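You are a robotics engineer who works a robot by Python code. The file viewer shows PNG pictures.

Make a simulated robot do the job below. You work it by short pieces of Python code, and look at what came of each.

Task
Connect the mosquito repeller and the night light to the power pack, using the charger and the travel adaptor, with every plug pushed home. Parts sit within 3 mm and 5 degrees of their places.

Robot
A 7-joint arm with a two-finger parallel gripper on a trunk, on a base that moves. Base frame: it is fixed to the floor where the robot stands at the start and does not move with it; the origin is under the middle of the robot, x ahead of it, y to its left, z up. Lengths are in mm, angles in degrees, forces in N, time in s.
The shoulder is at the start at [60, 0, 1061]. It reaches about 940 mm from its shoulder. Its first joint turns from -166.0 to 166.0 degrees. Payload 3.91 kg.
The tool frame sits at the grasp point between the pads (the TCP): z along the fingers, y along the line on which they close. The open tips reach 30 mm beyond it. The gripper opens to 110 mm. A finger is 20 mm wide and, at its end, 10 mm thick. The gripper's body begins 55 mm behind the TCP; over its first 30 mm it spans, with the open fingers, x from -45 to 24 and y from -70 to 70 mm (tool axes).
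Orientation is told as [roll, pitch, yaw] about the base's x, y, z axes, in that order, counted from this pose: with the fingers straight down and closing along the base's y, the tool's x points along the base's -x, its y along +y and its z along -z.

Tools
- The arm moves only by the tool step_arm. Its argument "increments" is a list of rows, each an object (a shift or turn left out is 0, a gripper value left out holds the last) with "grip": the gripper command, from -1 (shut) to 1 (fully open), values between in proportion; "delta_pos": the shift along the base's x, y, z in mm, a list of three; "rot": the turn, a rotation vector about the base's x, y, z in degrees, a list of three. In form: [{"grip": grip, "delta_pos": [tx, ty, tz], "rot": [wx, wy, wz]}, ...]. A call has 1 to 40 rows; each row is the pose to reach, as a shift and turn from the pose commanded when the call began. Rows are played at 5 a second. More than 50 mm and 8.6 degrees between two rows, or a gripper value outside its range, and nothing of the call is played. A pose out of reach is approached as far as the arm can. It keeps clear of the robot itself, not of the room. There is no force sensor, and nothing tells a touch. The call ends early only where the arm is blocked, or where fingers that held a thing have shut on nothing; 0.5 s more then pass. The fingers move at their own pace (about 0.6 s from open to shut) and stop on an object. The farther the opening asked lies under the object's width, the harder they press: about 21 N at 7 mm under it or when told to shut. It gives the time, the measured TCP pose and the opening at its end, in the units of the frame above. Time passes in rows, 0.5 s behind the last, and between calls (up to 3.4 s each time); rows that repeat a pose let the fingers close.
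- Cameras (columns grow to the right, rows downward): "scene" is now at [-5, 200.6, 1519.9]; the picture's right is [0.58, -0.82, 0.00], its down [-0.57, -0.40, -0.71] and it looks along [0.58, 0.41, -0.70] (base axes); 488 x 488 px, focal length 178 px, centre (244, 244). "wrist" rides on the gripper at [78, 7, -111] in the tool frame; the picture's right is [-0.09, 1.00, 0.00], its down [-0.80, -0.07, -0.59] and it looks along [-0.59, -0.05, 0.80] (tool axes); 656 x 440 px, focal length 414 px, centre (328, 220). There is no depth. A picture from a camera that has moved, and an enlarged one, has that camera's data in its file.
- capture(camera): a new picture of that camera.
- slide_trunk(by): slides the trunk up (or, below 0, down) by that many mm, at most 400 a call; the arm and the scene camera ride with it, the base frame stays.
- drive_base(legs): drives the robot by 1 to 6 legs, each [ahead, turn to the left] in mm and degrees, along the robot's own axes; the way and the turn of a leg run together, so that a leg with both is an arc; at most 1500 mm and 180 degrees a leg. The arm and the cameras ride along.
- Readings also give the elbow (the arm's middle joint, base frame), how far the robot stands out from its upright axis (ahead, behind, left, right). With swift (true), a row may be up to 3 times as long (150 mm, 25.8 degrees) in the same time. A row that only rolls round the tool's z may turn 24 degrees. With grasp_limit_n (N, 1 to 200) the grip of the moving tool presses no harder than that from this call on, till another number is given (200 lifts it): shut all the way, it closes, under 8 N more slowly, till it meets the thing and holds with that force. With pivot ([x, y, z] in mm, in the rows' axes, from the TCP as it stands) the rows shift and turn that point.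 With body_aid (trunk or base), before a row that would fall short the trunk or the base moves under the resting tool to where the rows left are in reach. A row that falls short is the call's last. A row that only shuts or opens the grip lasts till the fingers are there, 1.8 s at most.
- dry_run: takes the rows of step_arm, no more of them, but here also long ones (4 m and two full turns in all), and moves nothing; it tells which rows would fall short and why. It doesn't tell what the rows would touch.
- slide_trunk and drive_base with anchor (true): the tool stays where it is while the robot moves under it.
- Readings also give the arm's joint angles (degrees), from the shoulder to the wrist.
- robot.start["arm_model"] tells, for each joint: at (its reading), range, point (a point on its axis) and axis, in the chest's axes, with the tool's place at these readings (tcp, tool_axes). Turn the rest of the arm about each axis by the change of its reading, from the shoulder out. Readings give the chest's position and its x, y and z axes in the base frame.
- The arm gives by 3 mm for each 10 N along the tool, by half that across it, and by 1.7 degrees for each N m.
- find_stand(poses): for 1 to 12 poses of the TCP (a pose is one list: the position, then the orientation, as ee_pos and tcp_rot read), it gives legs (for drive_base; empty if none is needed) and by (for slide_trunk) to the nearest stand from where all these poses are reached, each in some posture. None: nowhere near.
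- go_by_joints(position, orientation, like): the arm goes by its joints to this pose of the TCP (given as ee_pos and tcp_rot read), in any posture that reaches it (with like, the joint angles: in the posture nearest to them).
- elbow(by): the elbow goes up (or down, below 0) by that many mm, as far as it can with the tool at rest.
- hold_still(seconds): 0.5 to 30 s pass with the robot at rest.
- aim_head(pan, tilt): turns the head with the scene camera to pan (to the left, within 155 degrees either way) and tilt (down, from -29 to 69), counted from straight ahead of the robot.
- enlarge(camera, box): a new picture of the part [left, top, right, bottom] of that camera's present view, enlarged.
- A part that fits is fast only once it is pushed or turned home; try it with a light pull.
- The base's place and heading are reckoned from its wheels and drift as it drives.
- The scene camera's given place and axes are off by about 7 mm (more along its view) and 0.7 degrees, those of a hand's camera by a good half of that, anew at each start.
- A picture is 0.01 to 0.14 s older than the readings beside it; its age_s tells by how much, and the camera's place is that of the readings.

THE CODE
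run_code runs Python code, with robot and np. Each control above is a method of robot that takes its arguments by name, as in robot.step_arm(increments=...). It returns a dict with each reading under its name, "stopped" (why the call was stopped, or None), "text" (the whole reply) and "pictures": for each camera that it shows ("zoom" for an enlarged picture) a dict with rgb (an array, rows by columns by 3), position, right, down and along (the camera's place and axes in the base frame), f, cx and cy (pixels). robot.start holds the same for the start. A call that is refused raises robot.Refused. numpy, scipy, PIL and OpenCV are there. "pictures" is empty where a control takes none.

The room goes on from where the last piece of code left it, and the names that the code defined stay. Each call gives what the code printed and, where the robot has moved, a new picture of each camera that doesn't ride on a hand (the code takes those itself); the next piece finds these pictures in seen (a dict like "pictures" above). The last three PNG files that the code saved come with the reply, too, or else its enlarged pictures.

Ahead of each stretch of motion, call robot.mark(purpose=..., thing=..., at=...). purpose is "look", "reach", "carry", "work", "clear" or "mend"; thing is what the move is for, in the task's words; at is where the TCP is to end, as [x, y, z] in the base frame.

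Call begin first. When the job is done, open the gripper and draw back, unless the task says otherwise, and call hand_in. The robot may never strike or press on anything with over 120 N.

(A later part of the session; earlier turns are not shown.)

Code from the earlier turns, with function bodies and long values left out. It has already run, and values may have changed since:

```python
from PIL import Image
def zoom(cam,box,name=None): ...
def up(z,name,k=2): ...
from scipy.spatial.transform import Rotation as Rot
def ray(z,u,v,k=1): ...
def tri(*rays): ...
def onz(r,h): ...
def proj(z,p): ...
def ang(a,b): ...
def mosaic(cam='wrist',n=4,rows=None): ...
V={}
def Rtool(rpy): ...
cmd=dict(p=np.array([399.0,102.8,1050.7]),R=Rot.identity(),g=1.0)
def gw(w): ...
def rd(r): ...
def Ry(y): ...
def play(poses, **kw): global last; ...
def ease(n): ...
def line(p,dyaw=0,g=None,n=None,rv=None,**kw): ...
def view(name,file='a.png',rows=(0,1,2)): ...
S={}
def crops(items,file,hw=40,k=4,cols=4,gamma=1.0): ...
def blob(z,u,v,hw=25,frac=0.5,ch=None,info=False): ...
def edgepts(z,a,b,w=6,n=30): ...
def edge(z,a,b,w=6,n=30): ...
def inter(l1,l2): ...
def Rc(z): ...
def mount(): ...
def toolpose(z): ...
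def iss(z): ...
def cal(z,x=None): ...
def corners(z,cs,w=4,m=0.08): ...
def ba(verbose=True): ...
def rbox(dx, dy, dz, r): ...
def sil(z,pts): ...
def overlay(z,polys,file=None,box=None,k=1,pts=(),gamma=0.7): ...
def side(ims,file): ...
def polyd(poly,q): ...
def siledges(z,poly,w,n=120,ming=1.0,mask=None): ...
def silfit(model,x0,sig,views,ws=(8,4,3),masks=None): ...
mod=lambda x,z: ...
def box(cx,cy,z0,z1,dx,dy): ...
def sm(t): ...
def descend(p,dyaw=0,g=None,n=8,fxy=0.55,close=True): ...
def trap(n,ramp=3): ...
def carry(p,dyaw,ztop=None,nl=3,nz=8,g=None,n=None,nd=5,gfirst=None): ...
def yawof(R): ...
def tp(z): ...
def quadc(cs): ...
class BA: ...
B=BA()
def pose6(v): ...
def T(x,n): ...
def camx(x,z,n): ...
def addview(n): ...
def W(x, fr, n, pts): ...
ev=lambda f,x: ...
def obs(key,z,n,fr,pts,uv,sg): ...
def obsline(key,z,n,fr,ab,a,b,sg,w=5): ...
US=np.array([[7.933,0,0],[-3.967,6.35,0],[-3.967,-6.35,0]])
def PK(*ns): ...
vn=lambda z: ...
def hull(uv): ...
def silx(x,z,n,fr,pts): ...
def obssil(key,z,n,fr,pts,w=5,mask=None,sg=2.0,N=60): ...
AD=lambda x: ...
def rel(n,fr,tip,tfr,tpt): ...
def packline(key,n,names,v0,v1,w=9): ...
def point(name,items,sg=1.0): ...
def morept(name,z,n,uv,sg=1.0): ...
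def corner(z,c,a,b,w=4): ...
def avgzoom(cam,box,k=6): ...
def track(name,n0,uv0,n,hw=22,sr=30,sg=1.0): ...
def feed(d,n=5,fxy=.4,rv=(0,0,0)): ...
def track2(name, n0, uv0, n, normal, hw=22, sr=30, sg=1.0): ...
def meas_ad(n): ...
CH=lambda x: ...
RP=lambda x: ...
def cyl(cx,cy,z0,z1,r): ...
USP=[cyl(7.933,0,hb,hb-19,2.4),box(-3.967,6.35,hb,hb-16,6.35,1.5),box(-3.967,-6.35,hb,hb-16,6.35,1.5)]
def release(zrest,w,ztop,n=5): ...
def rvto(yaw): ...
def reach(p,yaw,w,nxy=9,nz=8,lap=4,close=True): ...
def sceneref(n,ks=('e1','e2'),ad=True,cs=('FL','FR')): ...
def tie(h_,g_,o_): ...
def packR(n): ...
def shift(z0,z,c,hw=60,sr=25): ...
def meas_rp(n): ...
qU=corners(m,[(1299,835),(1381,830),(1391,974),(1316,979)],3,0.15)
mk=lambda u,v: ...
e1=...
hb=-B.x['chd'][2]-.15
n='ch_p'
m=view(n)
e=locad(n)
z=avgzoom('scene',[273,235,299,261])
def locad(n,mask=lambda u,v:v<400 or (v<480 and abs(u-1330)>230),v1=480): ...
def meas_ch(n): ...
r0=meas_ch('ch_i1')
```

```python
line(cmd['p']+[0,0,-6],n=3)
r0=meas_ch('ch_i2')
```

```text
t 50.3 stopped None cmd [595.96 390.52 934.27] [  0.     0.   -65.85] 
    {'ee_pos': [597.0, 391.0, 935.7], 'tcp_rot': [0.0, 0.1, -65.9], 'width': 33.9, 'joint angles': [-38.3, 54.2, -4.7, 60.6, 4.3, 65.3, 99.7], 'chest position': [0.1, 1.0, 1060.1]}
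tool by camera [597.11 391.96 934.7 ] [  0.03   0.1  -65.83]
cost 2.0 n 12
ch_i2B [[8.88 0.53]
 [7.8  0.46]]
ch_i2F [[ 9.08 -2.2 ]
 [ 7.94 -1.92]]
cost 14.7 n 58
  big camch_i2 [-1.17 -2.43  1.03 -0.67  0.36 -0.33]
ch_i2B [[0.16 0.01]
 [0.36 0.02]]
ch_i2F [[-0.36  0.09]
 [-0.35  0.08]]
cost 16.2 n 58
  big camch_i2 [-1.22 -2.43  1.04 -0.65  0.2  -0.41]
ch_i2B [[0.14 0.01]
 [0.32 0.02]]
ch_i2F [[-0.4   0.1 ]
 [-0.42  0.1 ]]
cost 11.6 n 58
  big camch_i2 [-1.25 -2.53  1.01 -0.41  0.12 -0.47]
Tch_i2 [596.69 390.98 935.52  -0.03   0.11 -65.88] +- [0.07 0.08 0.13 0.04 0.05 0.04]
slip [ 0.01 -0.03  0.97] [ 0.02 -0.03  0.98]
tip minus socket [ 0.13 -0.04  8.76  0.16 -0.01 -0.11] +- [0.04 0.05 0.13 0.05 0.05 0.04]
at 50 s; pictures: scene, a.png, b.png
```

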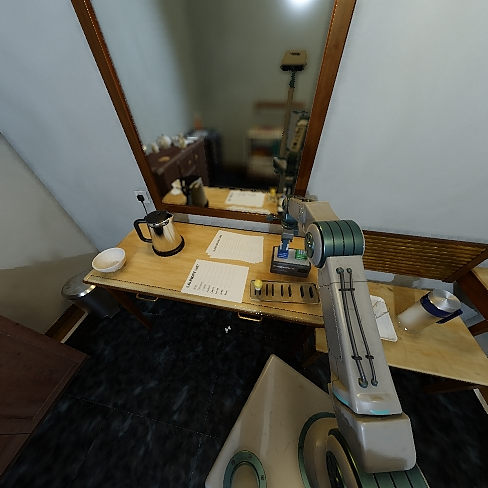

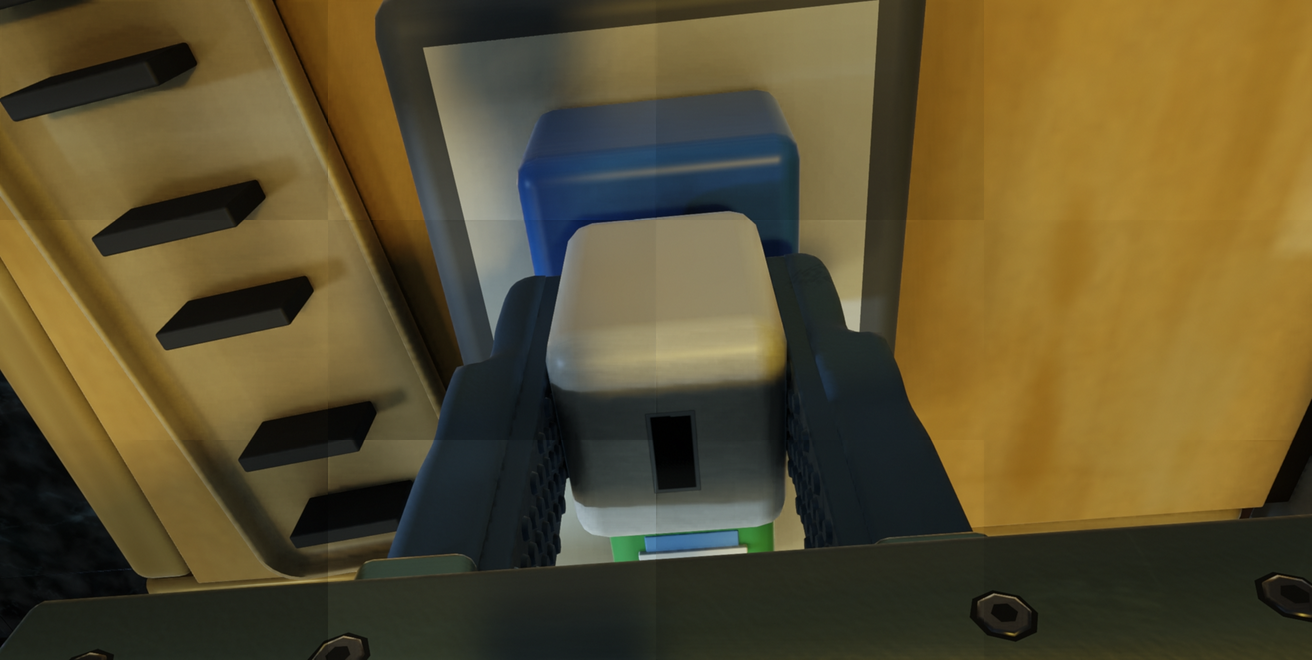

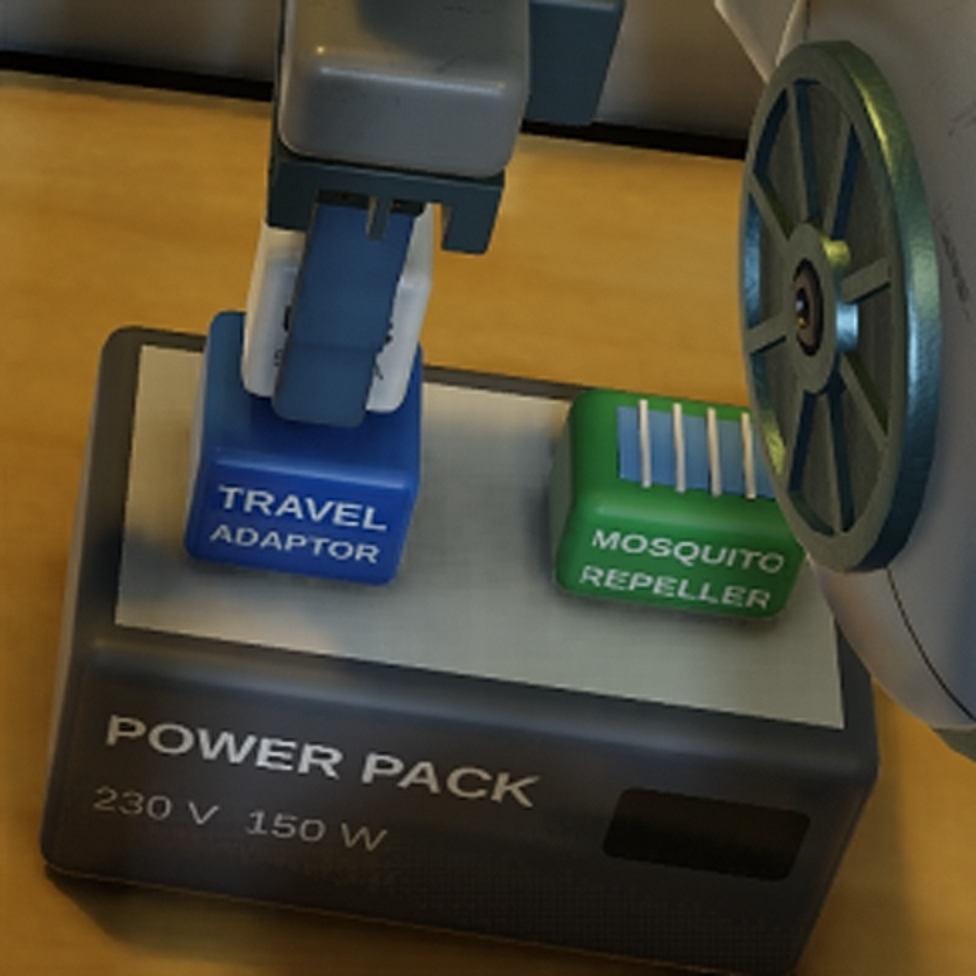

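```python
line([cmd['p'][0],cmd['p'][1],926.7-9.5],n=7)
r0=meas_ch('ch_i3')
```

```text
t 51.7 stopped None cmd [595.96 390.52 917.2 ] [  0.     0.   -65.85] 
    {'ee_pos': [596.7, 390.3, 926.6], 'tcp_rot': [0.2, 0.1, -65.9], 'width': 33.9, 'joint angles': [-38.3, 55.0, -4.7, 60.9, 4.3, 64.1, 99.6], 'chest position': [-1.4, -0.5, 1061.3]}
tool by camera [596.68 389.97 925.69] [  0.3    0.08 -65.77]
cost 0.9 n 12
ch_i3B [[3.02 0.2 ]
 [3.24 0.21]]
ch_i3F [[ 1.93 -0.48]
 [ 1.89 -0.47]]
cost 10.9 n 56
ch_i3B [[0.17 0.01]
 [0.48 0.03]]
ch_i3F [[-0.33  0.08]
 [-0.21  0.05]]
cost 10.4 n 54
ch_i3B [[0.15 0.01]
 [0.48 0.03]]
ch_i3F [[-0.19  0.05]
 [-0.1   0.02]]
cost 11.1 n 55
Tch_i3 [596.49 390.88 926.02   0.22   0.11 -65.84] +- [0.06 0.07 0.12 0.04 0.05 0.04]
slip [0.15 0.1  0.97] [0.08 0.14 0.98]
tip minus socket [ 0.09 -0.07 -0.75  0.27 -0.24 -0.07] +- [0.04 0.05 0.12 0.05 0.05 0.04]
at 52 s; pictures: scene, a.png, b.png
```

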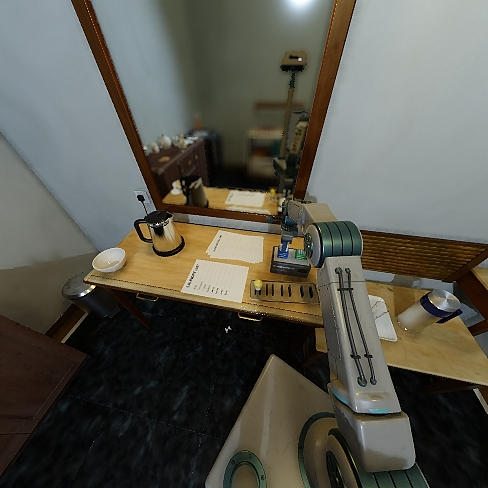

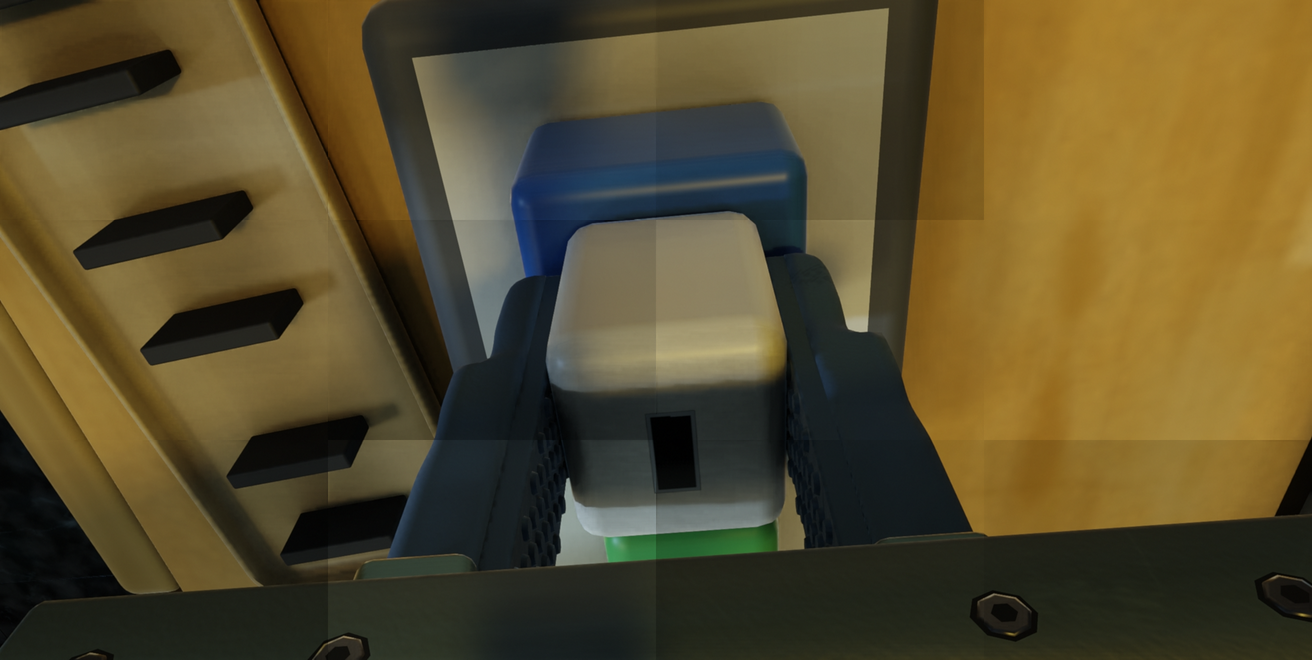

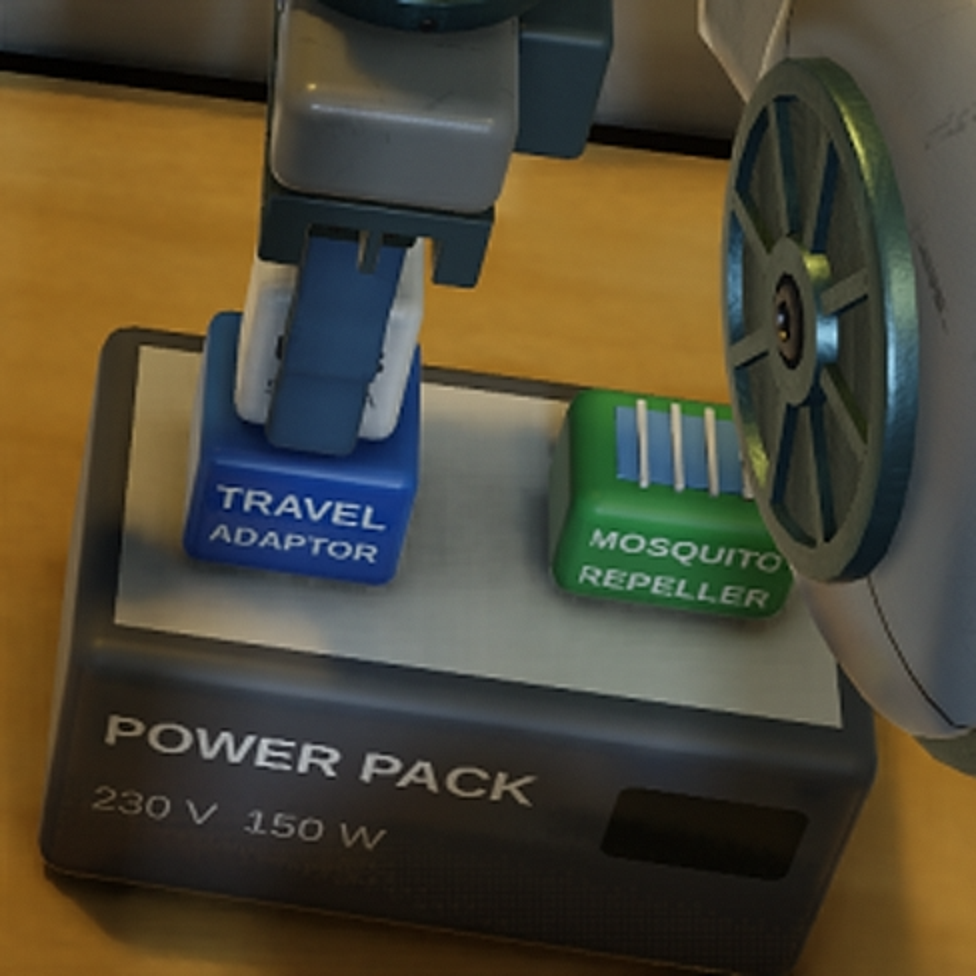

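```python
line([cmd['p'][0],cmd['p'][1],928.5],n=4)
r0=meas_ch('ch_i4')
zN=avgzoom('scene',[246,276,270,300]); zM=avgzoom('scene',[262,185,286,209])
def gm(z,k=2,g=.55,box=None):
    im=Image.fromarray(((z['rgb']/255.)**g*255).astype(np.uint8)); im=im.crop(box) if box else im; return im.resize((int(im.width*k),int(im.height*k)),Image.BICUBIC)
side([gm(zN,1.6),gm(zM,1.6)],'a.png')
side([gm(V['ad_c'],1.5,box=[2050,460,2500,840]),gm(V['ad_p'],1.4,box=[2180,640,2624,1060]),gm(V['rp_c'],1.5,box=[2010,860,2360,1080])],'b.png')
```

```text
t 52.7 stopped None cmd [595.96 390.52 928.5 ] [  0.     0.   -65.85] 
    {'ee_pos': [596.9, 390.3, 926.6], 'tcp_rot': [0.0, 0.1, -66.0], 'width': 33.9, 'joint angles': [-38.3, 54.7, -4.7, 61.3, 4.3, 64.1, 99.6], 'chest position': [1.0, 0.4, 1061.6]}
tool by camera [597.22 390.73 925.21] [  0.04   0.02 -65.81]
cost 2.5 n 12
ch_i4B [[5.25 0.35]
 [4.81 0.32]]
ch_i4F [[ 5.42 -1.35]
 [ 4.51 -1.13]]
cost 10.5 n 55
ch_i4B [[-0.03 -0.  ]
 [ 0.14  0.01]]
ch_i4F [[-0.23  0.06]
 [-0.46  0.11]]
cost 9.8 n 54
ch_i4B [[-0.02 -0.  ]
 [ 0.19  0.01]]
ch_i4F [[-0.23  0.06]
 [-0.44  0.11]]
cost 11.1 n 55
Tch_i4 [596.66 391.03 926.04  -0.02   0.05 -65.87] +- [0.06 0.07 0.12 0.04 0.05 0.04]
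slip [0.29 0.13 0.96] [0.21 0.16 0.97]
tip minus socket [ 0.13 -0.03 -0.73  0.12 -0.04 -0.1 ] +- [0.04 0.05 0.12 0.05 0.05 0.04]
at 53 s; pictures: scene, a.png, b.png
```

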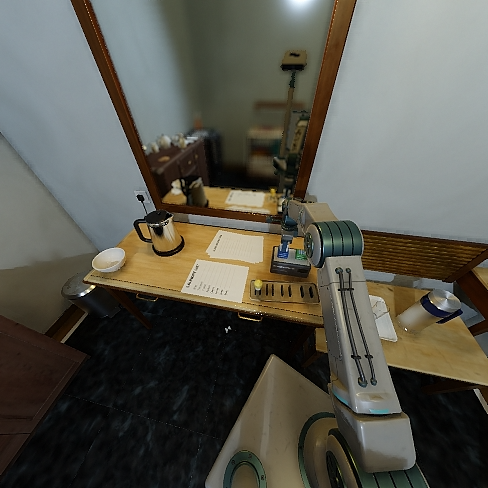

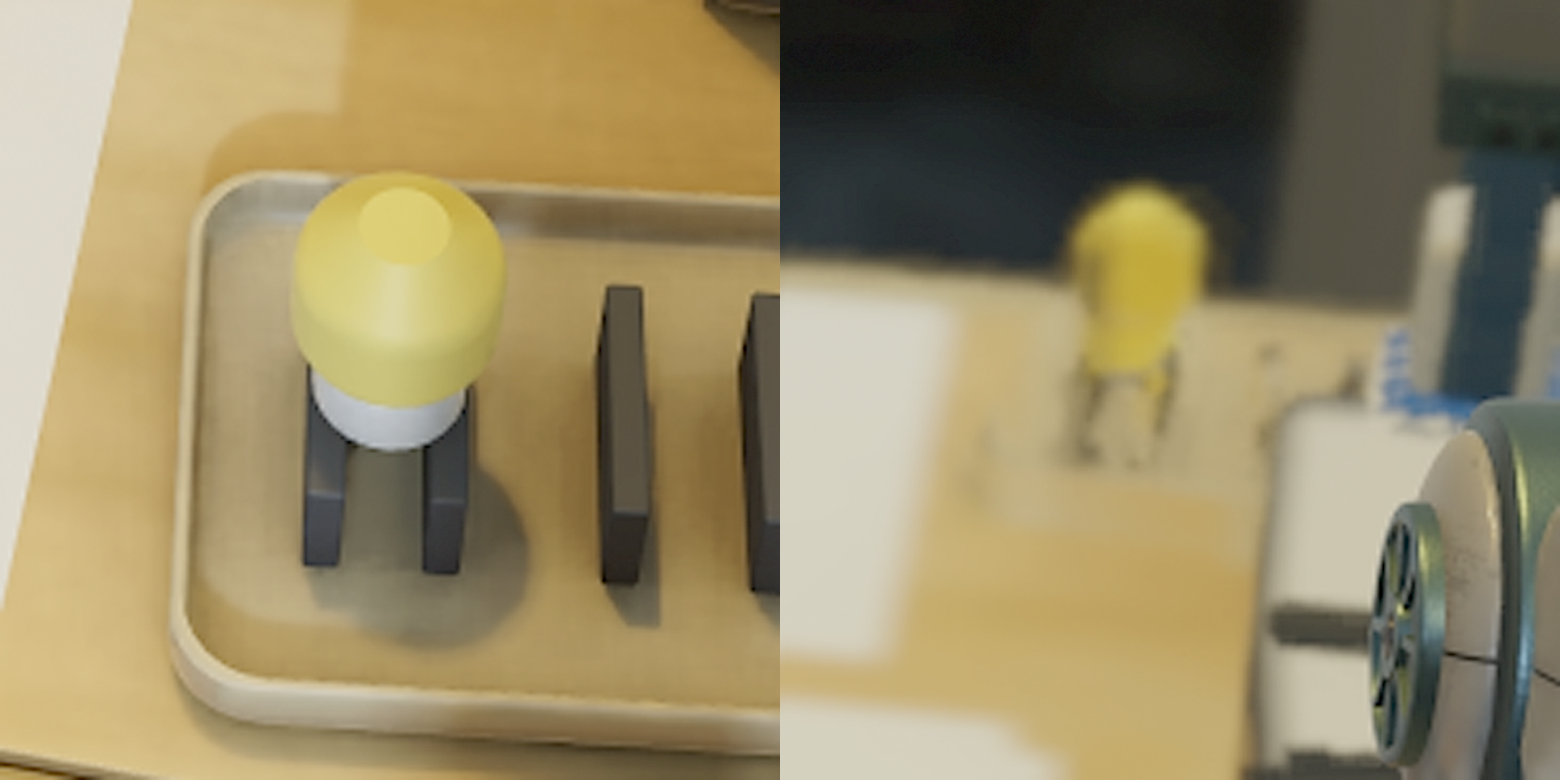

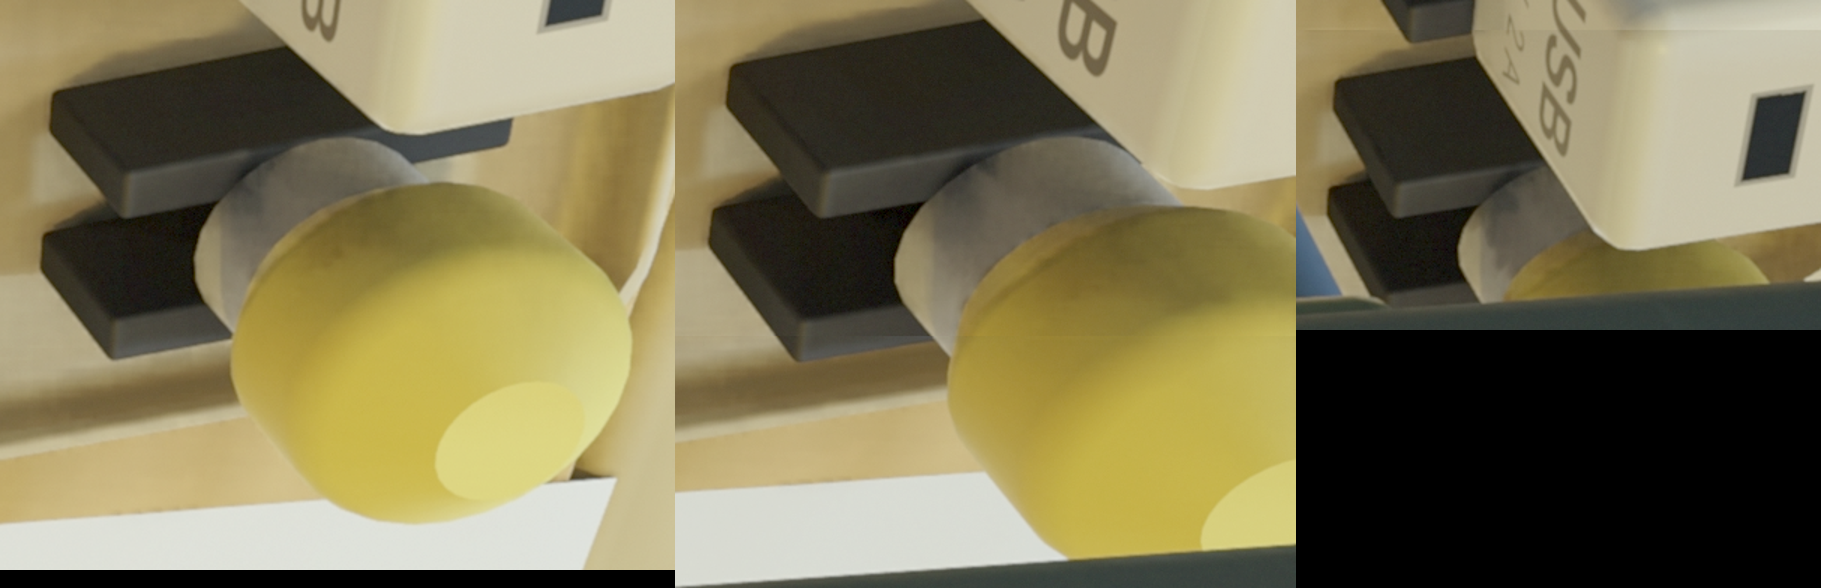

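```python
_a=np.linspace(0,2*np.pi,96,endpoint=False)
def ring(r,z): return np.c_[r*np.cos(_a),r*np.sin(_a),np.full(96,z)]
B.add('nl0',[397.9,406.1,839.5,0,0,31.4],[5,5,5,.1,.1,.1]);B.add('nld',[7.5,17.3,17.3,13.5,10,28,50],[2,2,2,2,4,5,4])
TOP=lambda x:ring(x['nld'][0],0)
BULB=lambda x:np.vstack([ring(x['nld'][0],0),ring(x['nld'][1],-x['nld'][4]),ring(x['nld'][2],-x['nld'][5])])
STEM=lambda x:np.vstack([ring(x['nld'][3],-x['nld'][5]),ring(x['nld'][3],-x['nld'][6])])
S['nl0']=zoom('scene',[240,230,320,310]); sceneref('nl0',ks=(),ad=False)
vs=[(V['ad_c'],'ad_c',1.7),(V['ad_p'],'ad_p',1.3),(zN,'nl0',2.5)]
def outside(z,n,fr,pts,d=4):
    P_=silx(B.x,z,n,fr,pts); return lambda u,v:polyd(P_,np.array([[u,v]]))[0]>d
for w in (14,7,3):
    for z,n_,k in vs:
        oc=outside(z,n_,'ch0',CH,6); ob=outside(z,n_,'nl0',BULB,w+2)
        obssil('nb'+n_,z,n_,'nl0',BULB,w=w,mask=lambda u,v:v<1020 and oc(u,v))
        obssil('ns'+n_,z,n_,'nl0',STEM,w=w,mask=lambda u,v:oc(u,v) and ob(u,v))
        if n_!='ad_p': obssil('nt'+n_,z,n_,'nl0',TOP,w=min(w,6),N=24)
    B.solve(['nl0','nld','snnl0'])
B.show('nl0','nld')
side([overlay(z,[silx(B.x,z,n_,'nl0',p) for p in (TOP,BULB,STEM)],k=k) for z,n_,k in vs],'a.png')
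c=camx(B.x,zN,'nl0'); zb=B.x['nl0'][2]-B.x['nld'][6]
print([Ry(-31.4).apply(onz(ray(c,u,v,1.6),zb)-B.x['nl0'][:3]) for u,v in [(304,492),(343,493),(429,500),(467,501)]])
```

```text
nl0 FL [0.01 0.16]
nl0 FR [ 0.17 -0.  ]
cost 188.5 n 258
cost 71.8 n 257
cost 26.7 n 253
nl0 [397.58 406.48 840.02   0.01   0.    31.4 ] +- [0.13 0.07 0.17 0.09 0.08 0.1 ]
nld [ 8.08 18.5  18.79 14.04 10.46 28.35 50.12] +- [0.07 0.12 0.09 0.09 0.24 0.19 0.21]
[array([-23.48,  15.04, -50.12]), array([-23.22,   8.07, -50.12]), array([-23.62,  -7.29, -50.12]), array([-23.37, -14.06, -50.12])]
at 53 s; pictures: a.png
```

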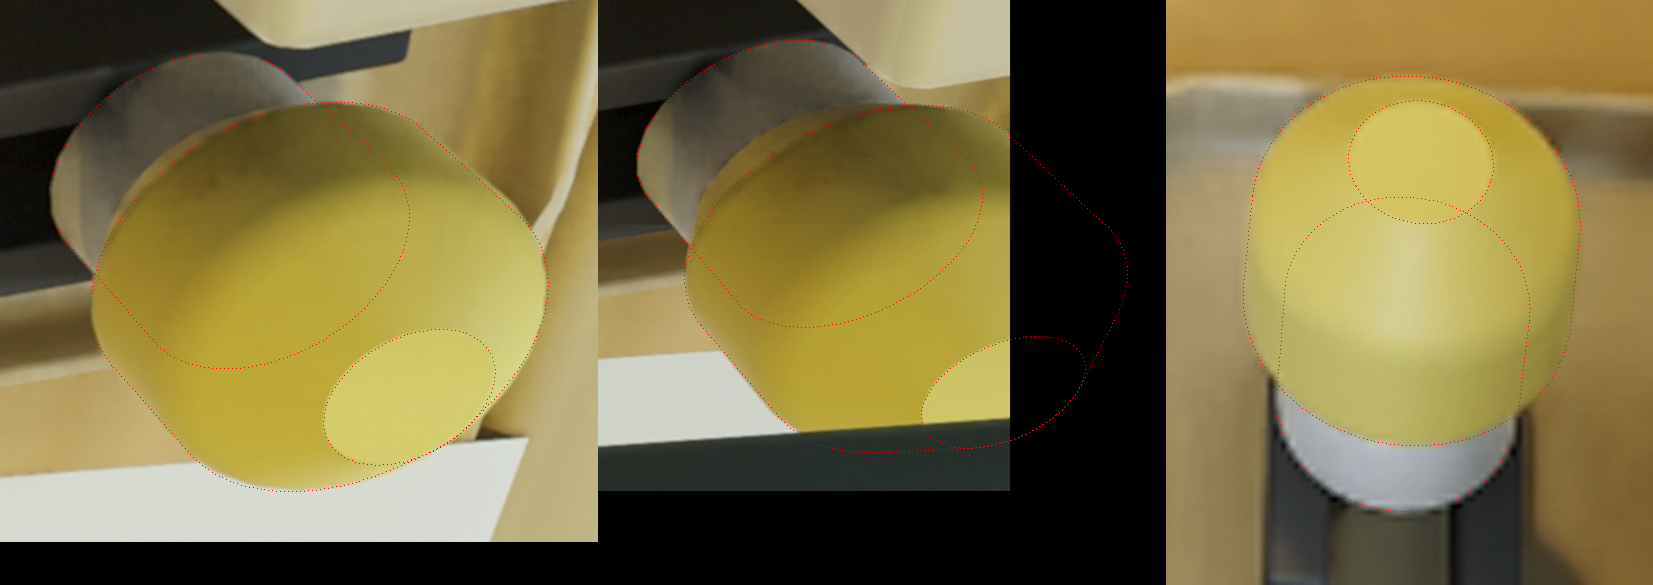

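```python
p,R=pose6(B.x['Tch_i4']); ch1=np.r_[W(B.x,'h_ch','ch_i4',[0,0,0]),Rot.from_matrix(R@pose6(B.x['h_ch'])[1]).as_euler('xyz',degrees=True)]; print(ch1)
robot.mark(purpose='clear',thing='charger',at=[596.5,391,980])
release(926.0,60,980)
n='ch_r';m=view(n,'c.png'); addview(n); S[n]=zoom('scene',[245,205,325,285])
robot.mark(purpose='reach',thing='night light',at=[397.6,406.5,837.5])
play(reach([397.3,406.1,837.5],-58.6,60,nxy=10,nz=9,lap=5))
n='nl_g';m=view(n); tp(m); addview(n)
S[n]=zoom('scene',[230,225,320,315]); up(S[n],'b.png')
```

```text
[ 597.14  389.8   935.79   -0.12    0.02 -155.78]
t 54.6 stopped None cmd [595.96 390.52 980.  ] [  0.     0.   -65.85] 
    {'ee_pos': [596.1, 391.2, 982.3], 'tcp_rot': [0.1, 0.1, -66.0], 'width': 60.0, 'joint angles': [-38.5, 51.7, -5.0, 57.9, 4.3, 70.5, 99.8], 'chest position': [0.6, 0.1, 1061.8]}
t 58.8 stopped None cmd [397.3 406.1 837.5] [  0.    0.  -58.6] 
    {'ee_pos': [398.8, 406.4, 836.3], 'tcp_rot': [0.0, -0.1, -58.6], 'width': 36.4, 'joint angles': [-51.6, 44.7, -1.8, 99.6, 1.9, 35.8, 107.4], 'chest position': [0.5, 0.1, 1061.9]}
tool by camera [399.37 407.03 836.78] [ -0.06  -0.17 -58.59]
at 59 s; pictures: scene, c.png, a.png, b.png
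```

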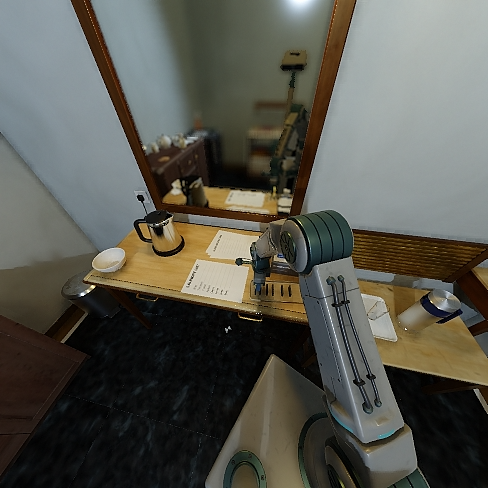

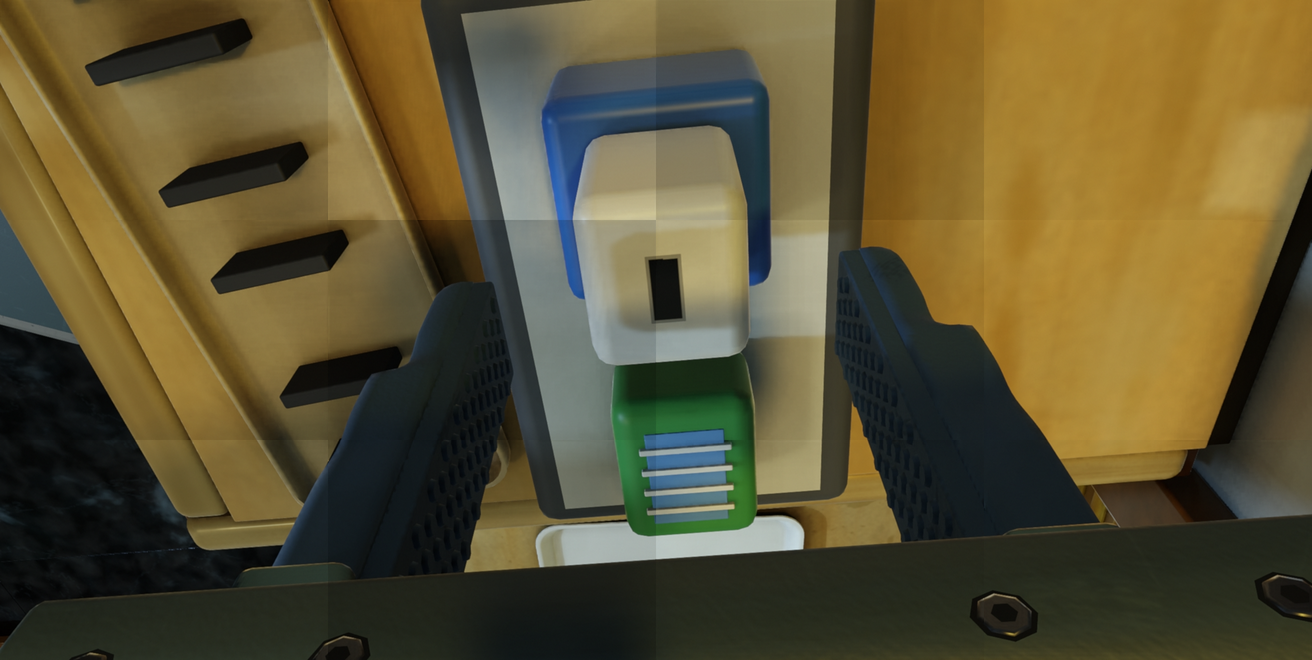

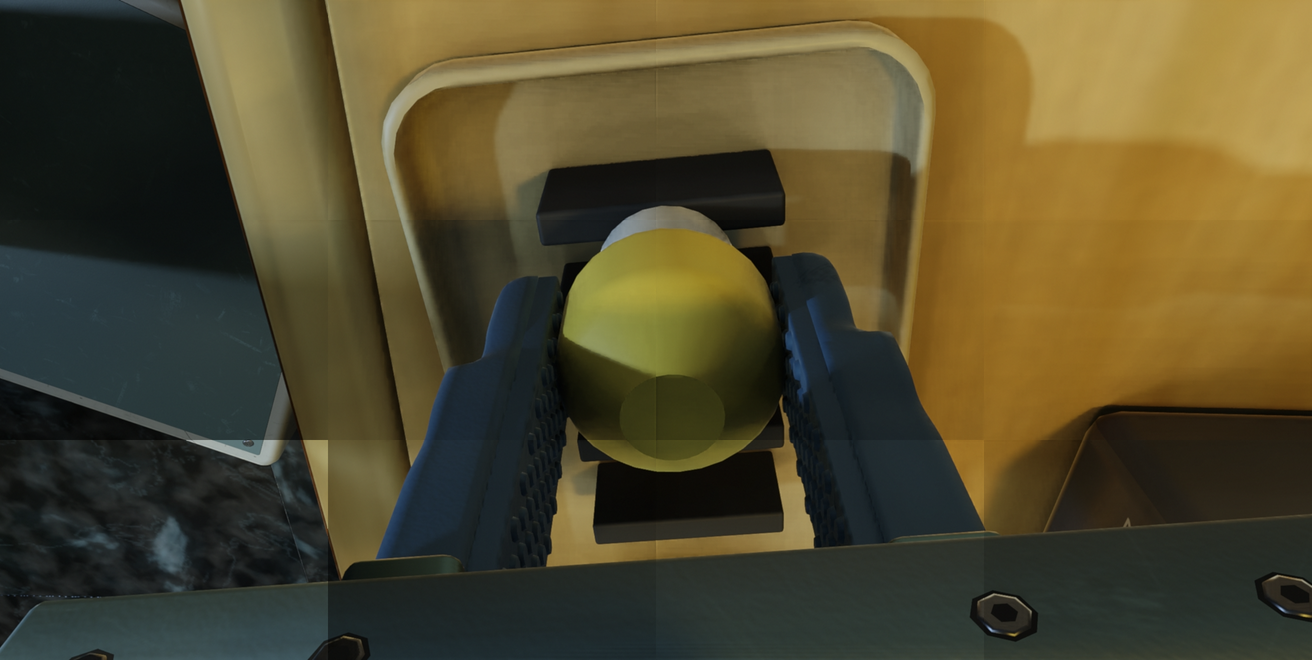

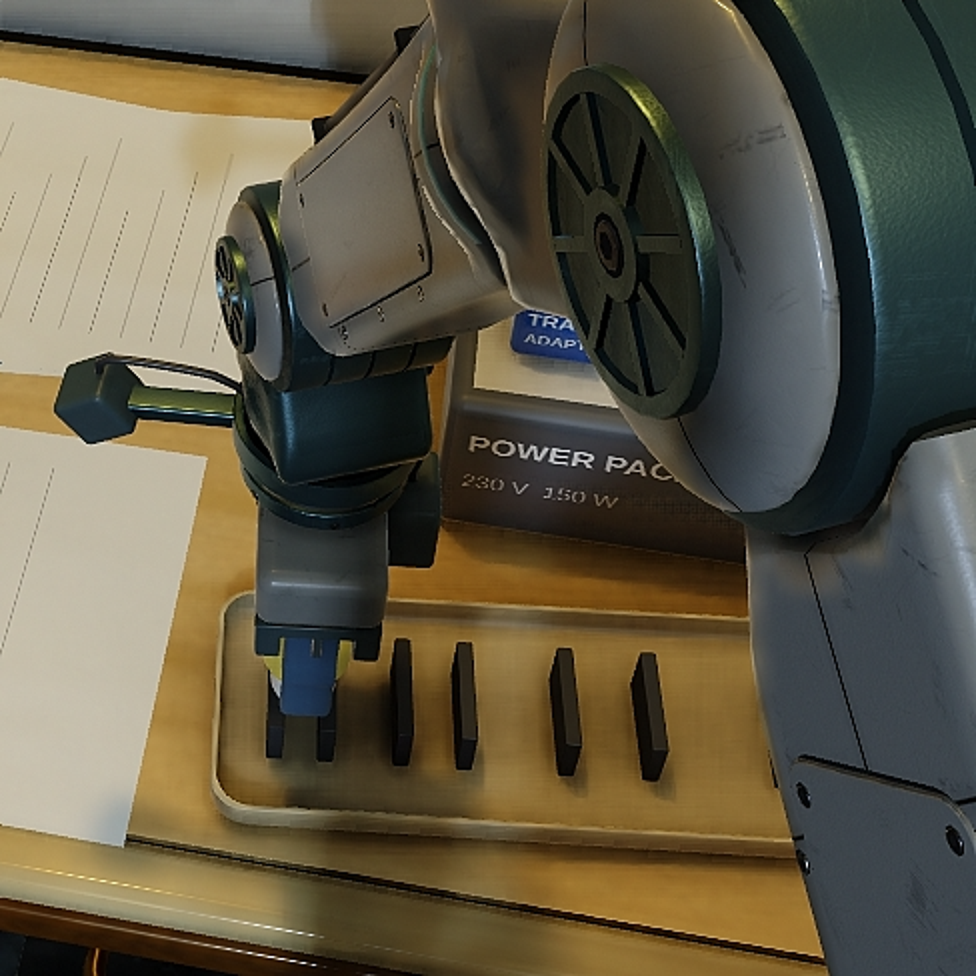

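```python
robot.mark(purpose='carry',thing='night light',at=[597,389.8,983])
ps=carry([596.8,389.4,1040],-65.75+58.6,nl=3,nz=10,n=11)
play(ps)
n='nl_c';m=view(n); tp(m); addview(n)
S[n]=zoom('scene',[245,195,325,275]); up(S[n],'b.png')
zP=avgzoom('scene',[278,220,302,244],10); side([gm(zP,2,.8)],'c.png')
```

```text
t 62.1 stopped None cmd [ 596.8  389.4 1040. ] [  0.     0.   -65.75] 
    {'ee_pos': [597.0, 389.4, 1040.1], 'tcp_rot': [-0.2, 0.1, -65.6], 'width': 36.4, 'joint angles': [-38.1, 49.6, -5.3, 52.4, 4.3, 78.4, 99.4], 'chest position': [0.5, 0.2, 1061.9]}
tool by camera [ 599.37  388.28 1038.24] [ -0.13   0.17 -65.53]
at 62 s; pictures: scene, a.png, b.png, c.png
```

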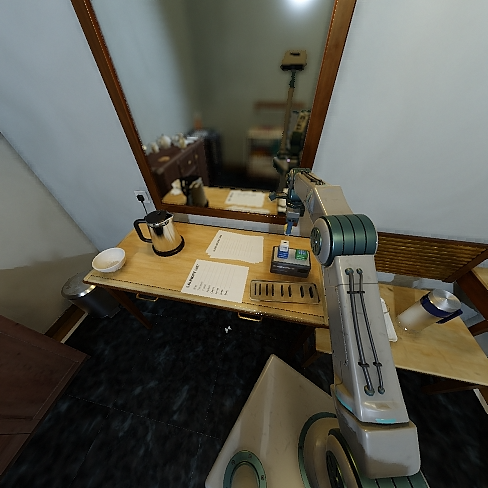

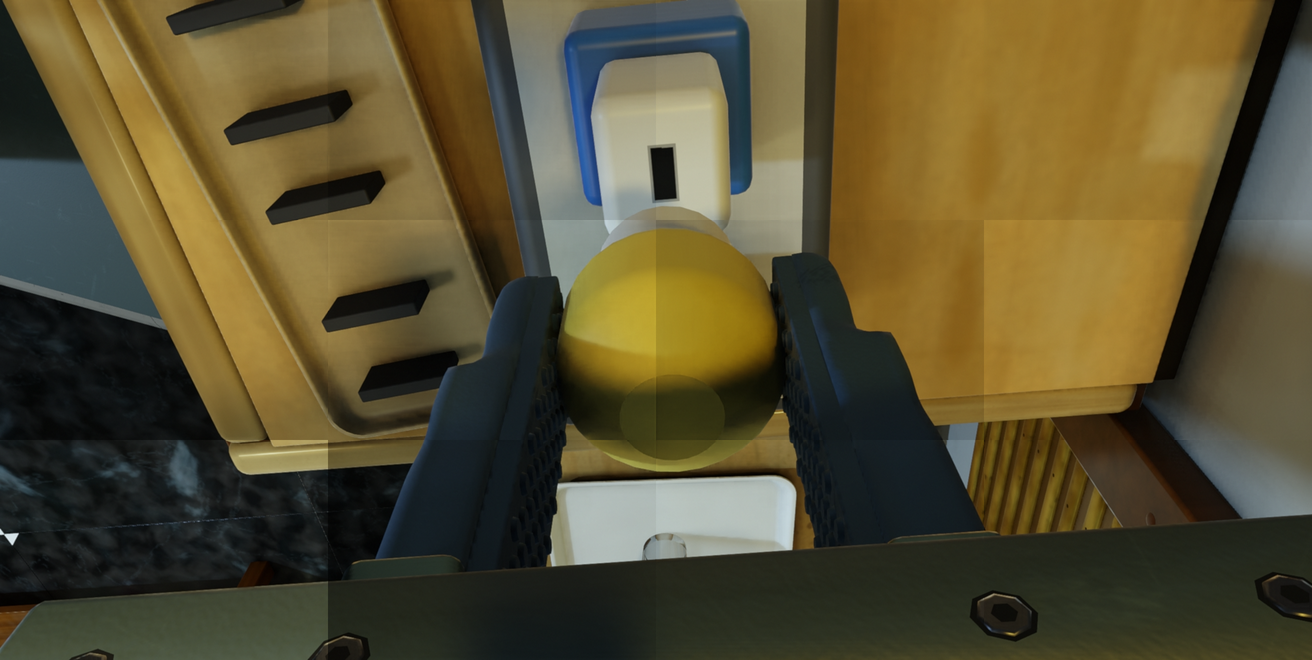

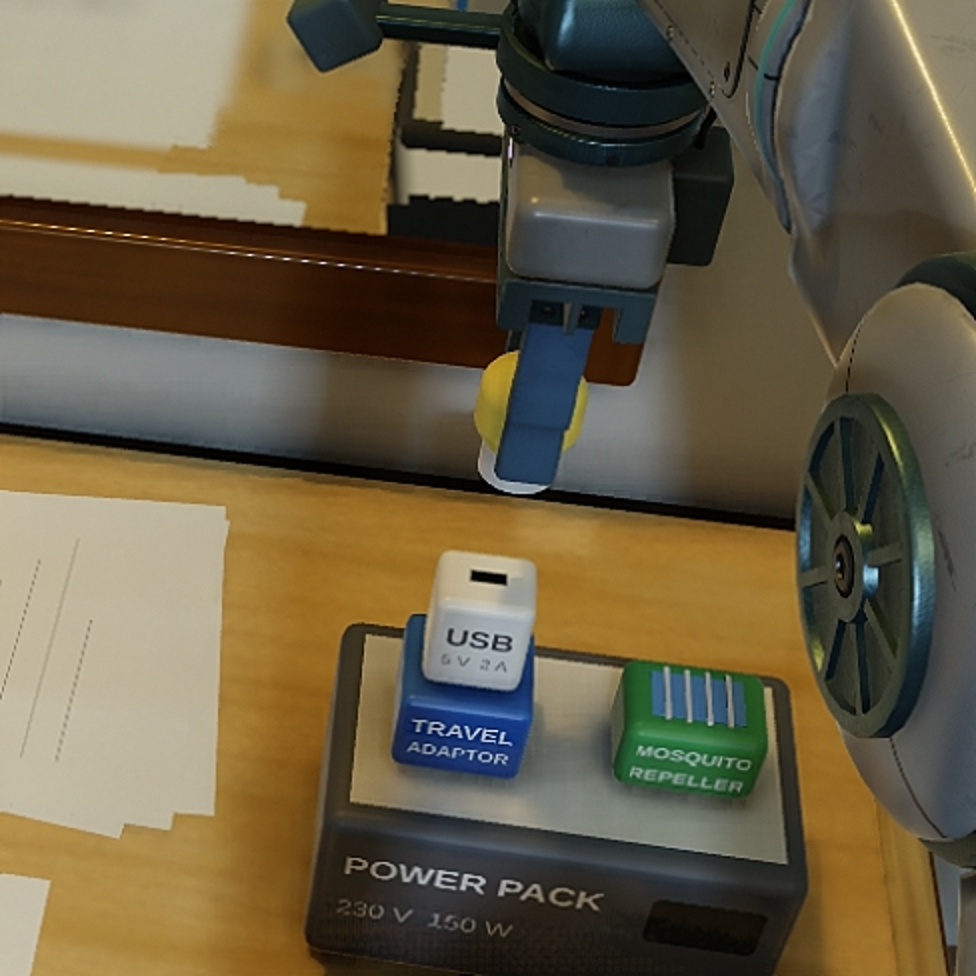

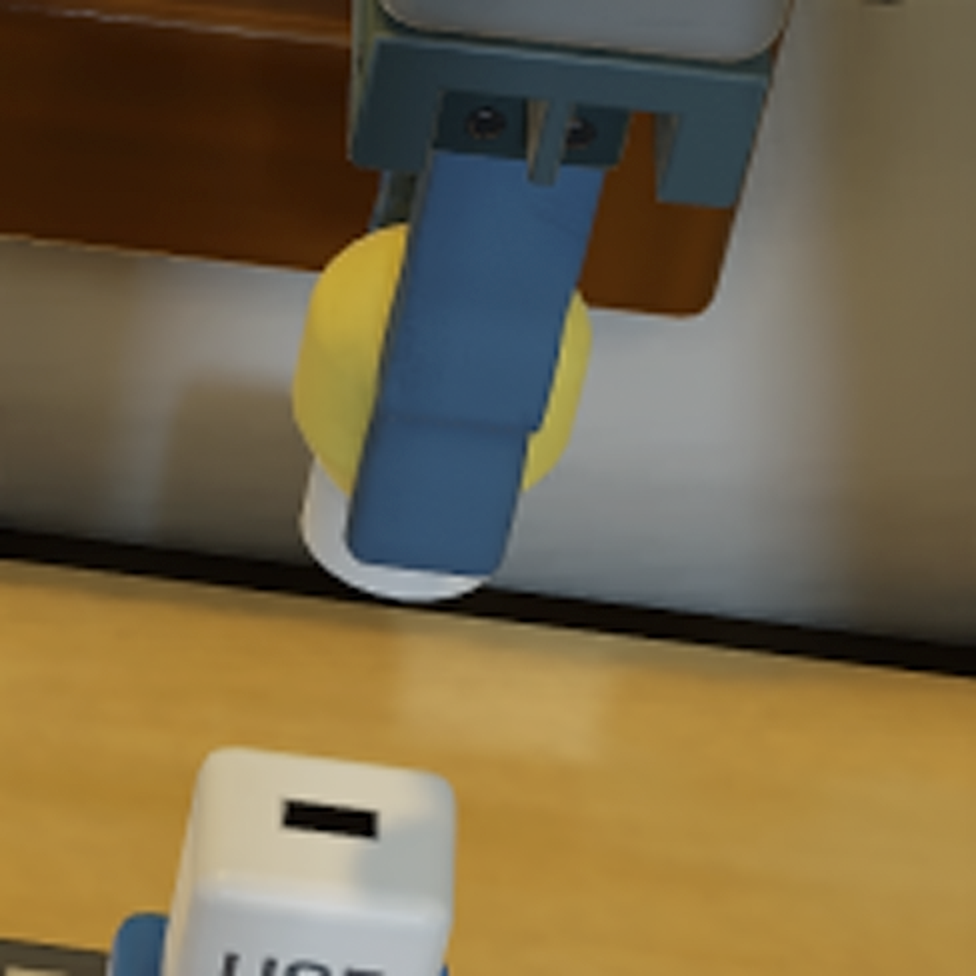

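```python
B.add('ch1',ch1,[.4,.4,.4,.15,.15,.4])
B.solve(['Tch_r','Tnl_g','Tnl_c'])
zr=V['ch_r']
qr=corners(zr,[(1297,520),(1355,517),(1364,636),(1308,640)],3,.15); obs('usbr',zr,'ch_r','ch1',[0,0,0],quadc(qr),.7)
qc=corners(m,[(1302,297),(1349,294),(1354,397),(1309,400)],3,.15); obs('usbc',m,n,'ch1',[0,0,0],quadc(qc),.7)
B.solve(['Tch_r','Tnl_c'])
for w in (10,4):
    packline('rB','ch_r',('BL','BR'),20,900,w=w);packline('rF','ch_r',('FL','FR'),60,950,w=w)
    packline(n+'B',n,('BL','BR'),20,480,w=w);packline(n+'F',n,('FL','FR'),20,520,w=w)
    obssil('c7',zr,'ch_r','ch1',CH,w=w);obssil('c8',m,n,'ch1',CH,w=w,mask=lambda u,v:v<380)
    obssil('s8',zr,'ch_r','ad1',AD,w=w,mask=lambda u,v:v<550)
    B.solve(['Tch_r','Tnl_c','ch1'])
obs('rFL',zr,'ch_r','pack',PK('FL'),corner(zr,(921,27),(1060,15),(965,240)),.8)
sceneref(n,ks=(),ad=False)
uv=proj(camx(B.x,S[n],n),B.x['ch1'][:3]); b=blob(S[n],*uv,16); print(b-uv); obs('usbS'+n,S[n],n,'ch1',[0,0,0],b,.3)
B.add('h_nl',[0,0,3.3,0,0,90],[10,10,10,1,1,.1]);tie('h_nl','nl_g','nl0');B.solve(['h_nl'])
def heldnl(n,fr='h_nl',ws=(16,8,4),free=()):
    z=V[n]
    for w in ws:
        ob=outside(z,n,fr,BULB,w+3)
        e=[obssil('hb'+n,z,n,fr,BULB,w=w,mask=lambda u,v:v<560 or v>850,N=80),obssil('hs'+n,z,n,fr,STEM,w=w,mask=ob,N=100),obssil('ht'+n,z,n,fr,TOP,w=w,N=40)]
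        B.solve([fr,*free])
    return np.vstack(e)
eg=heldnl('nl_g'); ec=heldnl('nl_c',ws=(4,))
obssil('hbS',zP,n,'h_nl',BULB,w=6,mask=lambda u,v:u<168 or (u<196 and v<140) or (u>268 and v>155),sg=1.5)
obssil('hsS',zP,n,'h_nl',STEM,w=6,mask=lambda u,v:v>240 and u<238,sg=1.5)
B.solve();B.show('M','pack','h_nl','nld','Tnl_c','Tnl_g','ch1','ad1')
hn=-B.x['nld'][6]
r0=rel(n,'h_nl',[0,0,hn-12],'ch1',[0,0,0])
PL=box(0,0,hn,hn-12,4.5,12)
side([overlay(V['nl_g'],[silx(B.x,V['nl_g'],'nl_g','h_nl',p) for p in(TOP,BULB,STEM)],pts=eg,k=1.4),overlay(m,[silx(B.x,m,n,'h_nl',p) for p in(TOP,BULB,STEM)]+[silx(B.x,m,n,'ch1',CH)],pts=np.vstack([ec,qc]))],'a.png')
side([overlay(zP,[silx(B.x,zP,n,'h_nl',p) for p in(BULB,STEM,PL)],k=4,box=[130,100,310,340],gamma=.5),gm(zP,6,.4,box=[140,230,270,340])],'b.png')
c=camx(B.x,zr,'ch_r');print([Ry(-24.3).apply(onz(ray(c,*q),B.x['ch1'][2])-B.x['ch1'][:3]) for q in qr])
```

```text
cost 13.0 n 36
  big eenl_c [ 2.08 -0.22 -1.27  0.04  0.58  0.28]
cost 12.0 n 28
  big camch_r [-2.35 -1.23  1.36 -0.35  0.19 -0.58]
  big camnl_c [-2.79 -0.25  1.31 -0.52  0.22 -0.31]
rB [[0.79 0.03]
 [0.42 0.01]]
rF [[ 0.74 -0.16]
 [-0.34  0.07]]
nl_cB [[1.25 0.02]
 [1.   0.02]]
nl_cF [[ 0.05 -0.01]
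 [-0.07  0.01]]
cost 23.7 n 178
  big camch_r [-2.35 -1.24  1.52 -0.46  0.51 -0.15]
  big camnl_c [-2.63 -0.55  0.63 -0.69  0.49 -0.32]
rB [[0.38 0.01]
 [0.48 0.02]]
rF [[-0.    0.  ]
 [-0.51  0.11]]
nl_cB [[0.27 0.  ]
 [0.16 0.  ]]
nl_cF [[ 0.02 -0.  ]
 [-0.11  0.02]]
cost 21.1 n 178
  big camch_r [-2.36 -1.3   1.47 -0.42  0.51 -0.09]
  big camnl_c [-2.65 -0.58  0.62 -0.66  0.43 -0.32]
nl_c FL [-0.01  0.11]
nl_c FR [-0.06  0.13]
[-0.11 -0.16]
cost 0.0 n 3
cost 51.4 n 111
cost 19.3 n 113
cost 19.7 n 116
cost 40.0 n 230
  big tieh_nl [-2.07 -1.3   0.32]
cost 269.1 n 2371
  big camad_p [-2.01 -0.06  0.2   0.42 -1.09  0.05]
  big camch_i2 [-0.4  -2.25  0.76 -0.33 -0.12 -0.25]
M [  72.96    3.66 -105.68   -0.33    0.18    0.27] +- [0.21 0.19 0.37 0.04 0.06 0.06]
pack [615.69 348.85 849.65   0.01   0.01  24.29] +- [0.13 0.13 0.34 0.04 0.05 0.06]
h_nl [ 0.06 -0.03  2.7   0.18 -0.01 90.  ] +- [0.2  0.09 0.39 0.15 0.08 0.1 ]
nld [ 8.03 18.36 18.82 14.12 10.   28.14 49.96] +- [0.03 0.09 0.06 0.07 0.17 0.16 0.17]
Tnl_c [ 598.19  388.67 1039.11   -0.21    0.14  -65.58] +- [0.21 0.23 0.29 0.05 0.06 0.05]
Tnl_g [399.01 407.3  837.05  -0.1   -0.14 -58.63] +- [0.5  0.44 0.34 0.06 0.06 0.06]
ch1 [ 597.35  389.77  935.89   -0.09    0.02 -155.93] +- [0.15 0.16 0.31 0.1  0.11 0.18]
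ad1 [ 597.19  389.98  889.94   -0.05    0.06 -155.69] +- [0.13 0.13 0.32 0.09 0.08 0.09]
tip minus socket [ 0.51 -0.94 43.96  0.12  0.3   0.35] +- [0.11 0.13 0.3  0.17 0.13 0.21]
[array([-2.81,  6.84,  0.  ]), array([2.84, 6.46, 0.  ]), array([ 2.82, -6.64,  0.  ]), array([-2.86, -6.62,  0.  ])]
at 62 s; pictures: a.png, b.png
```

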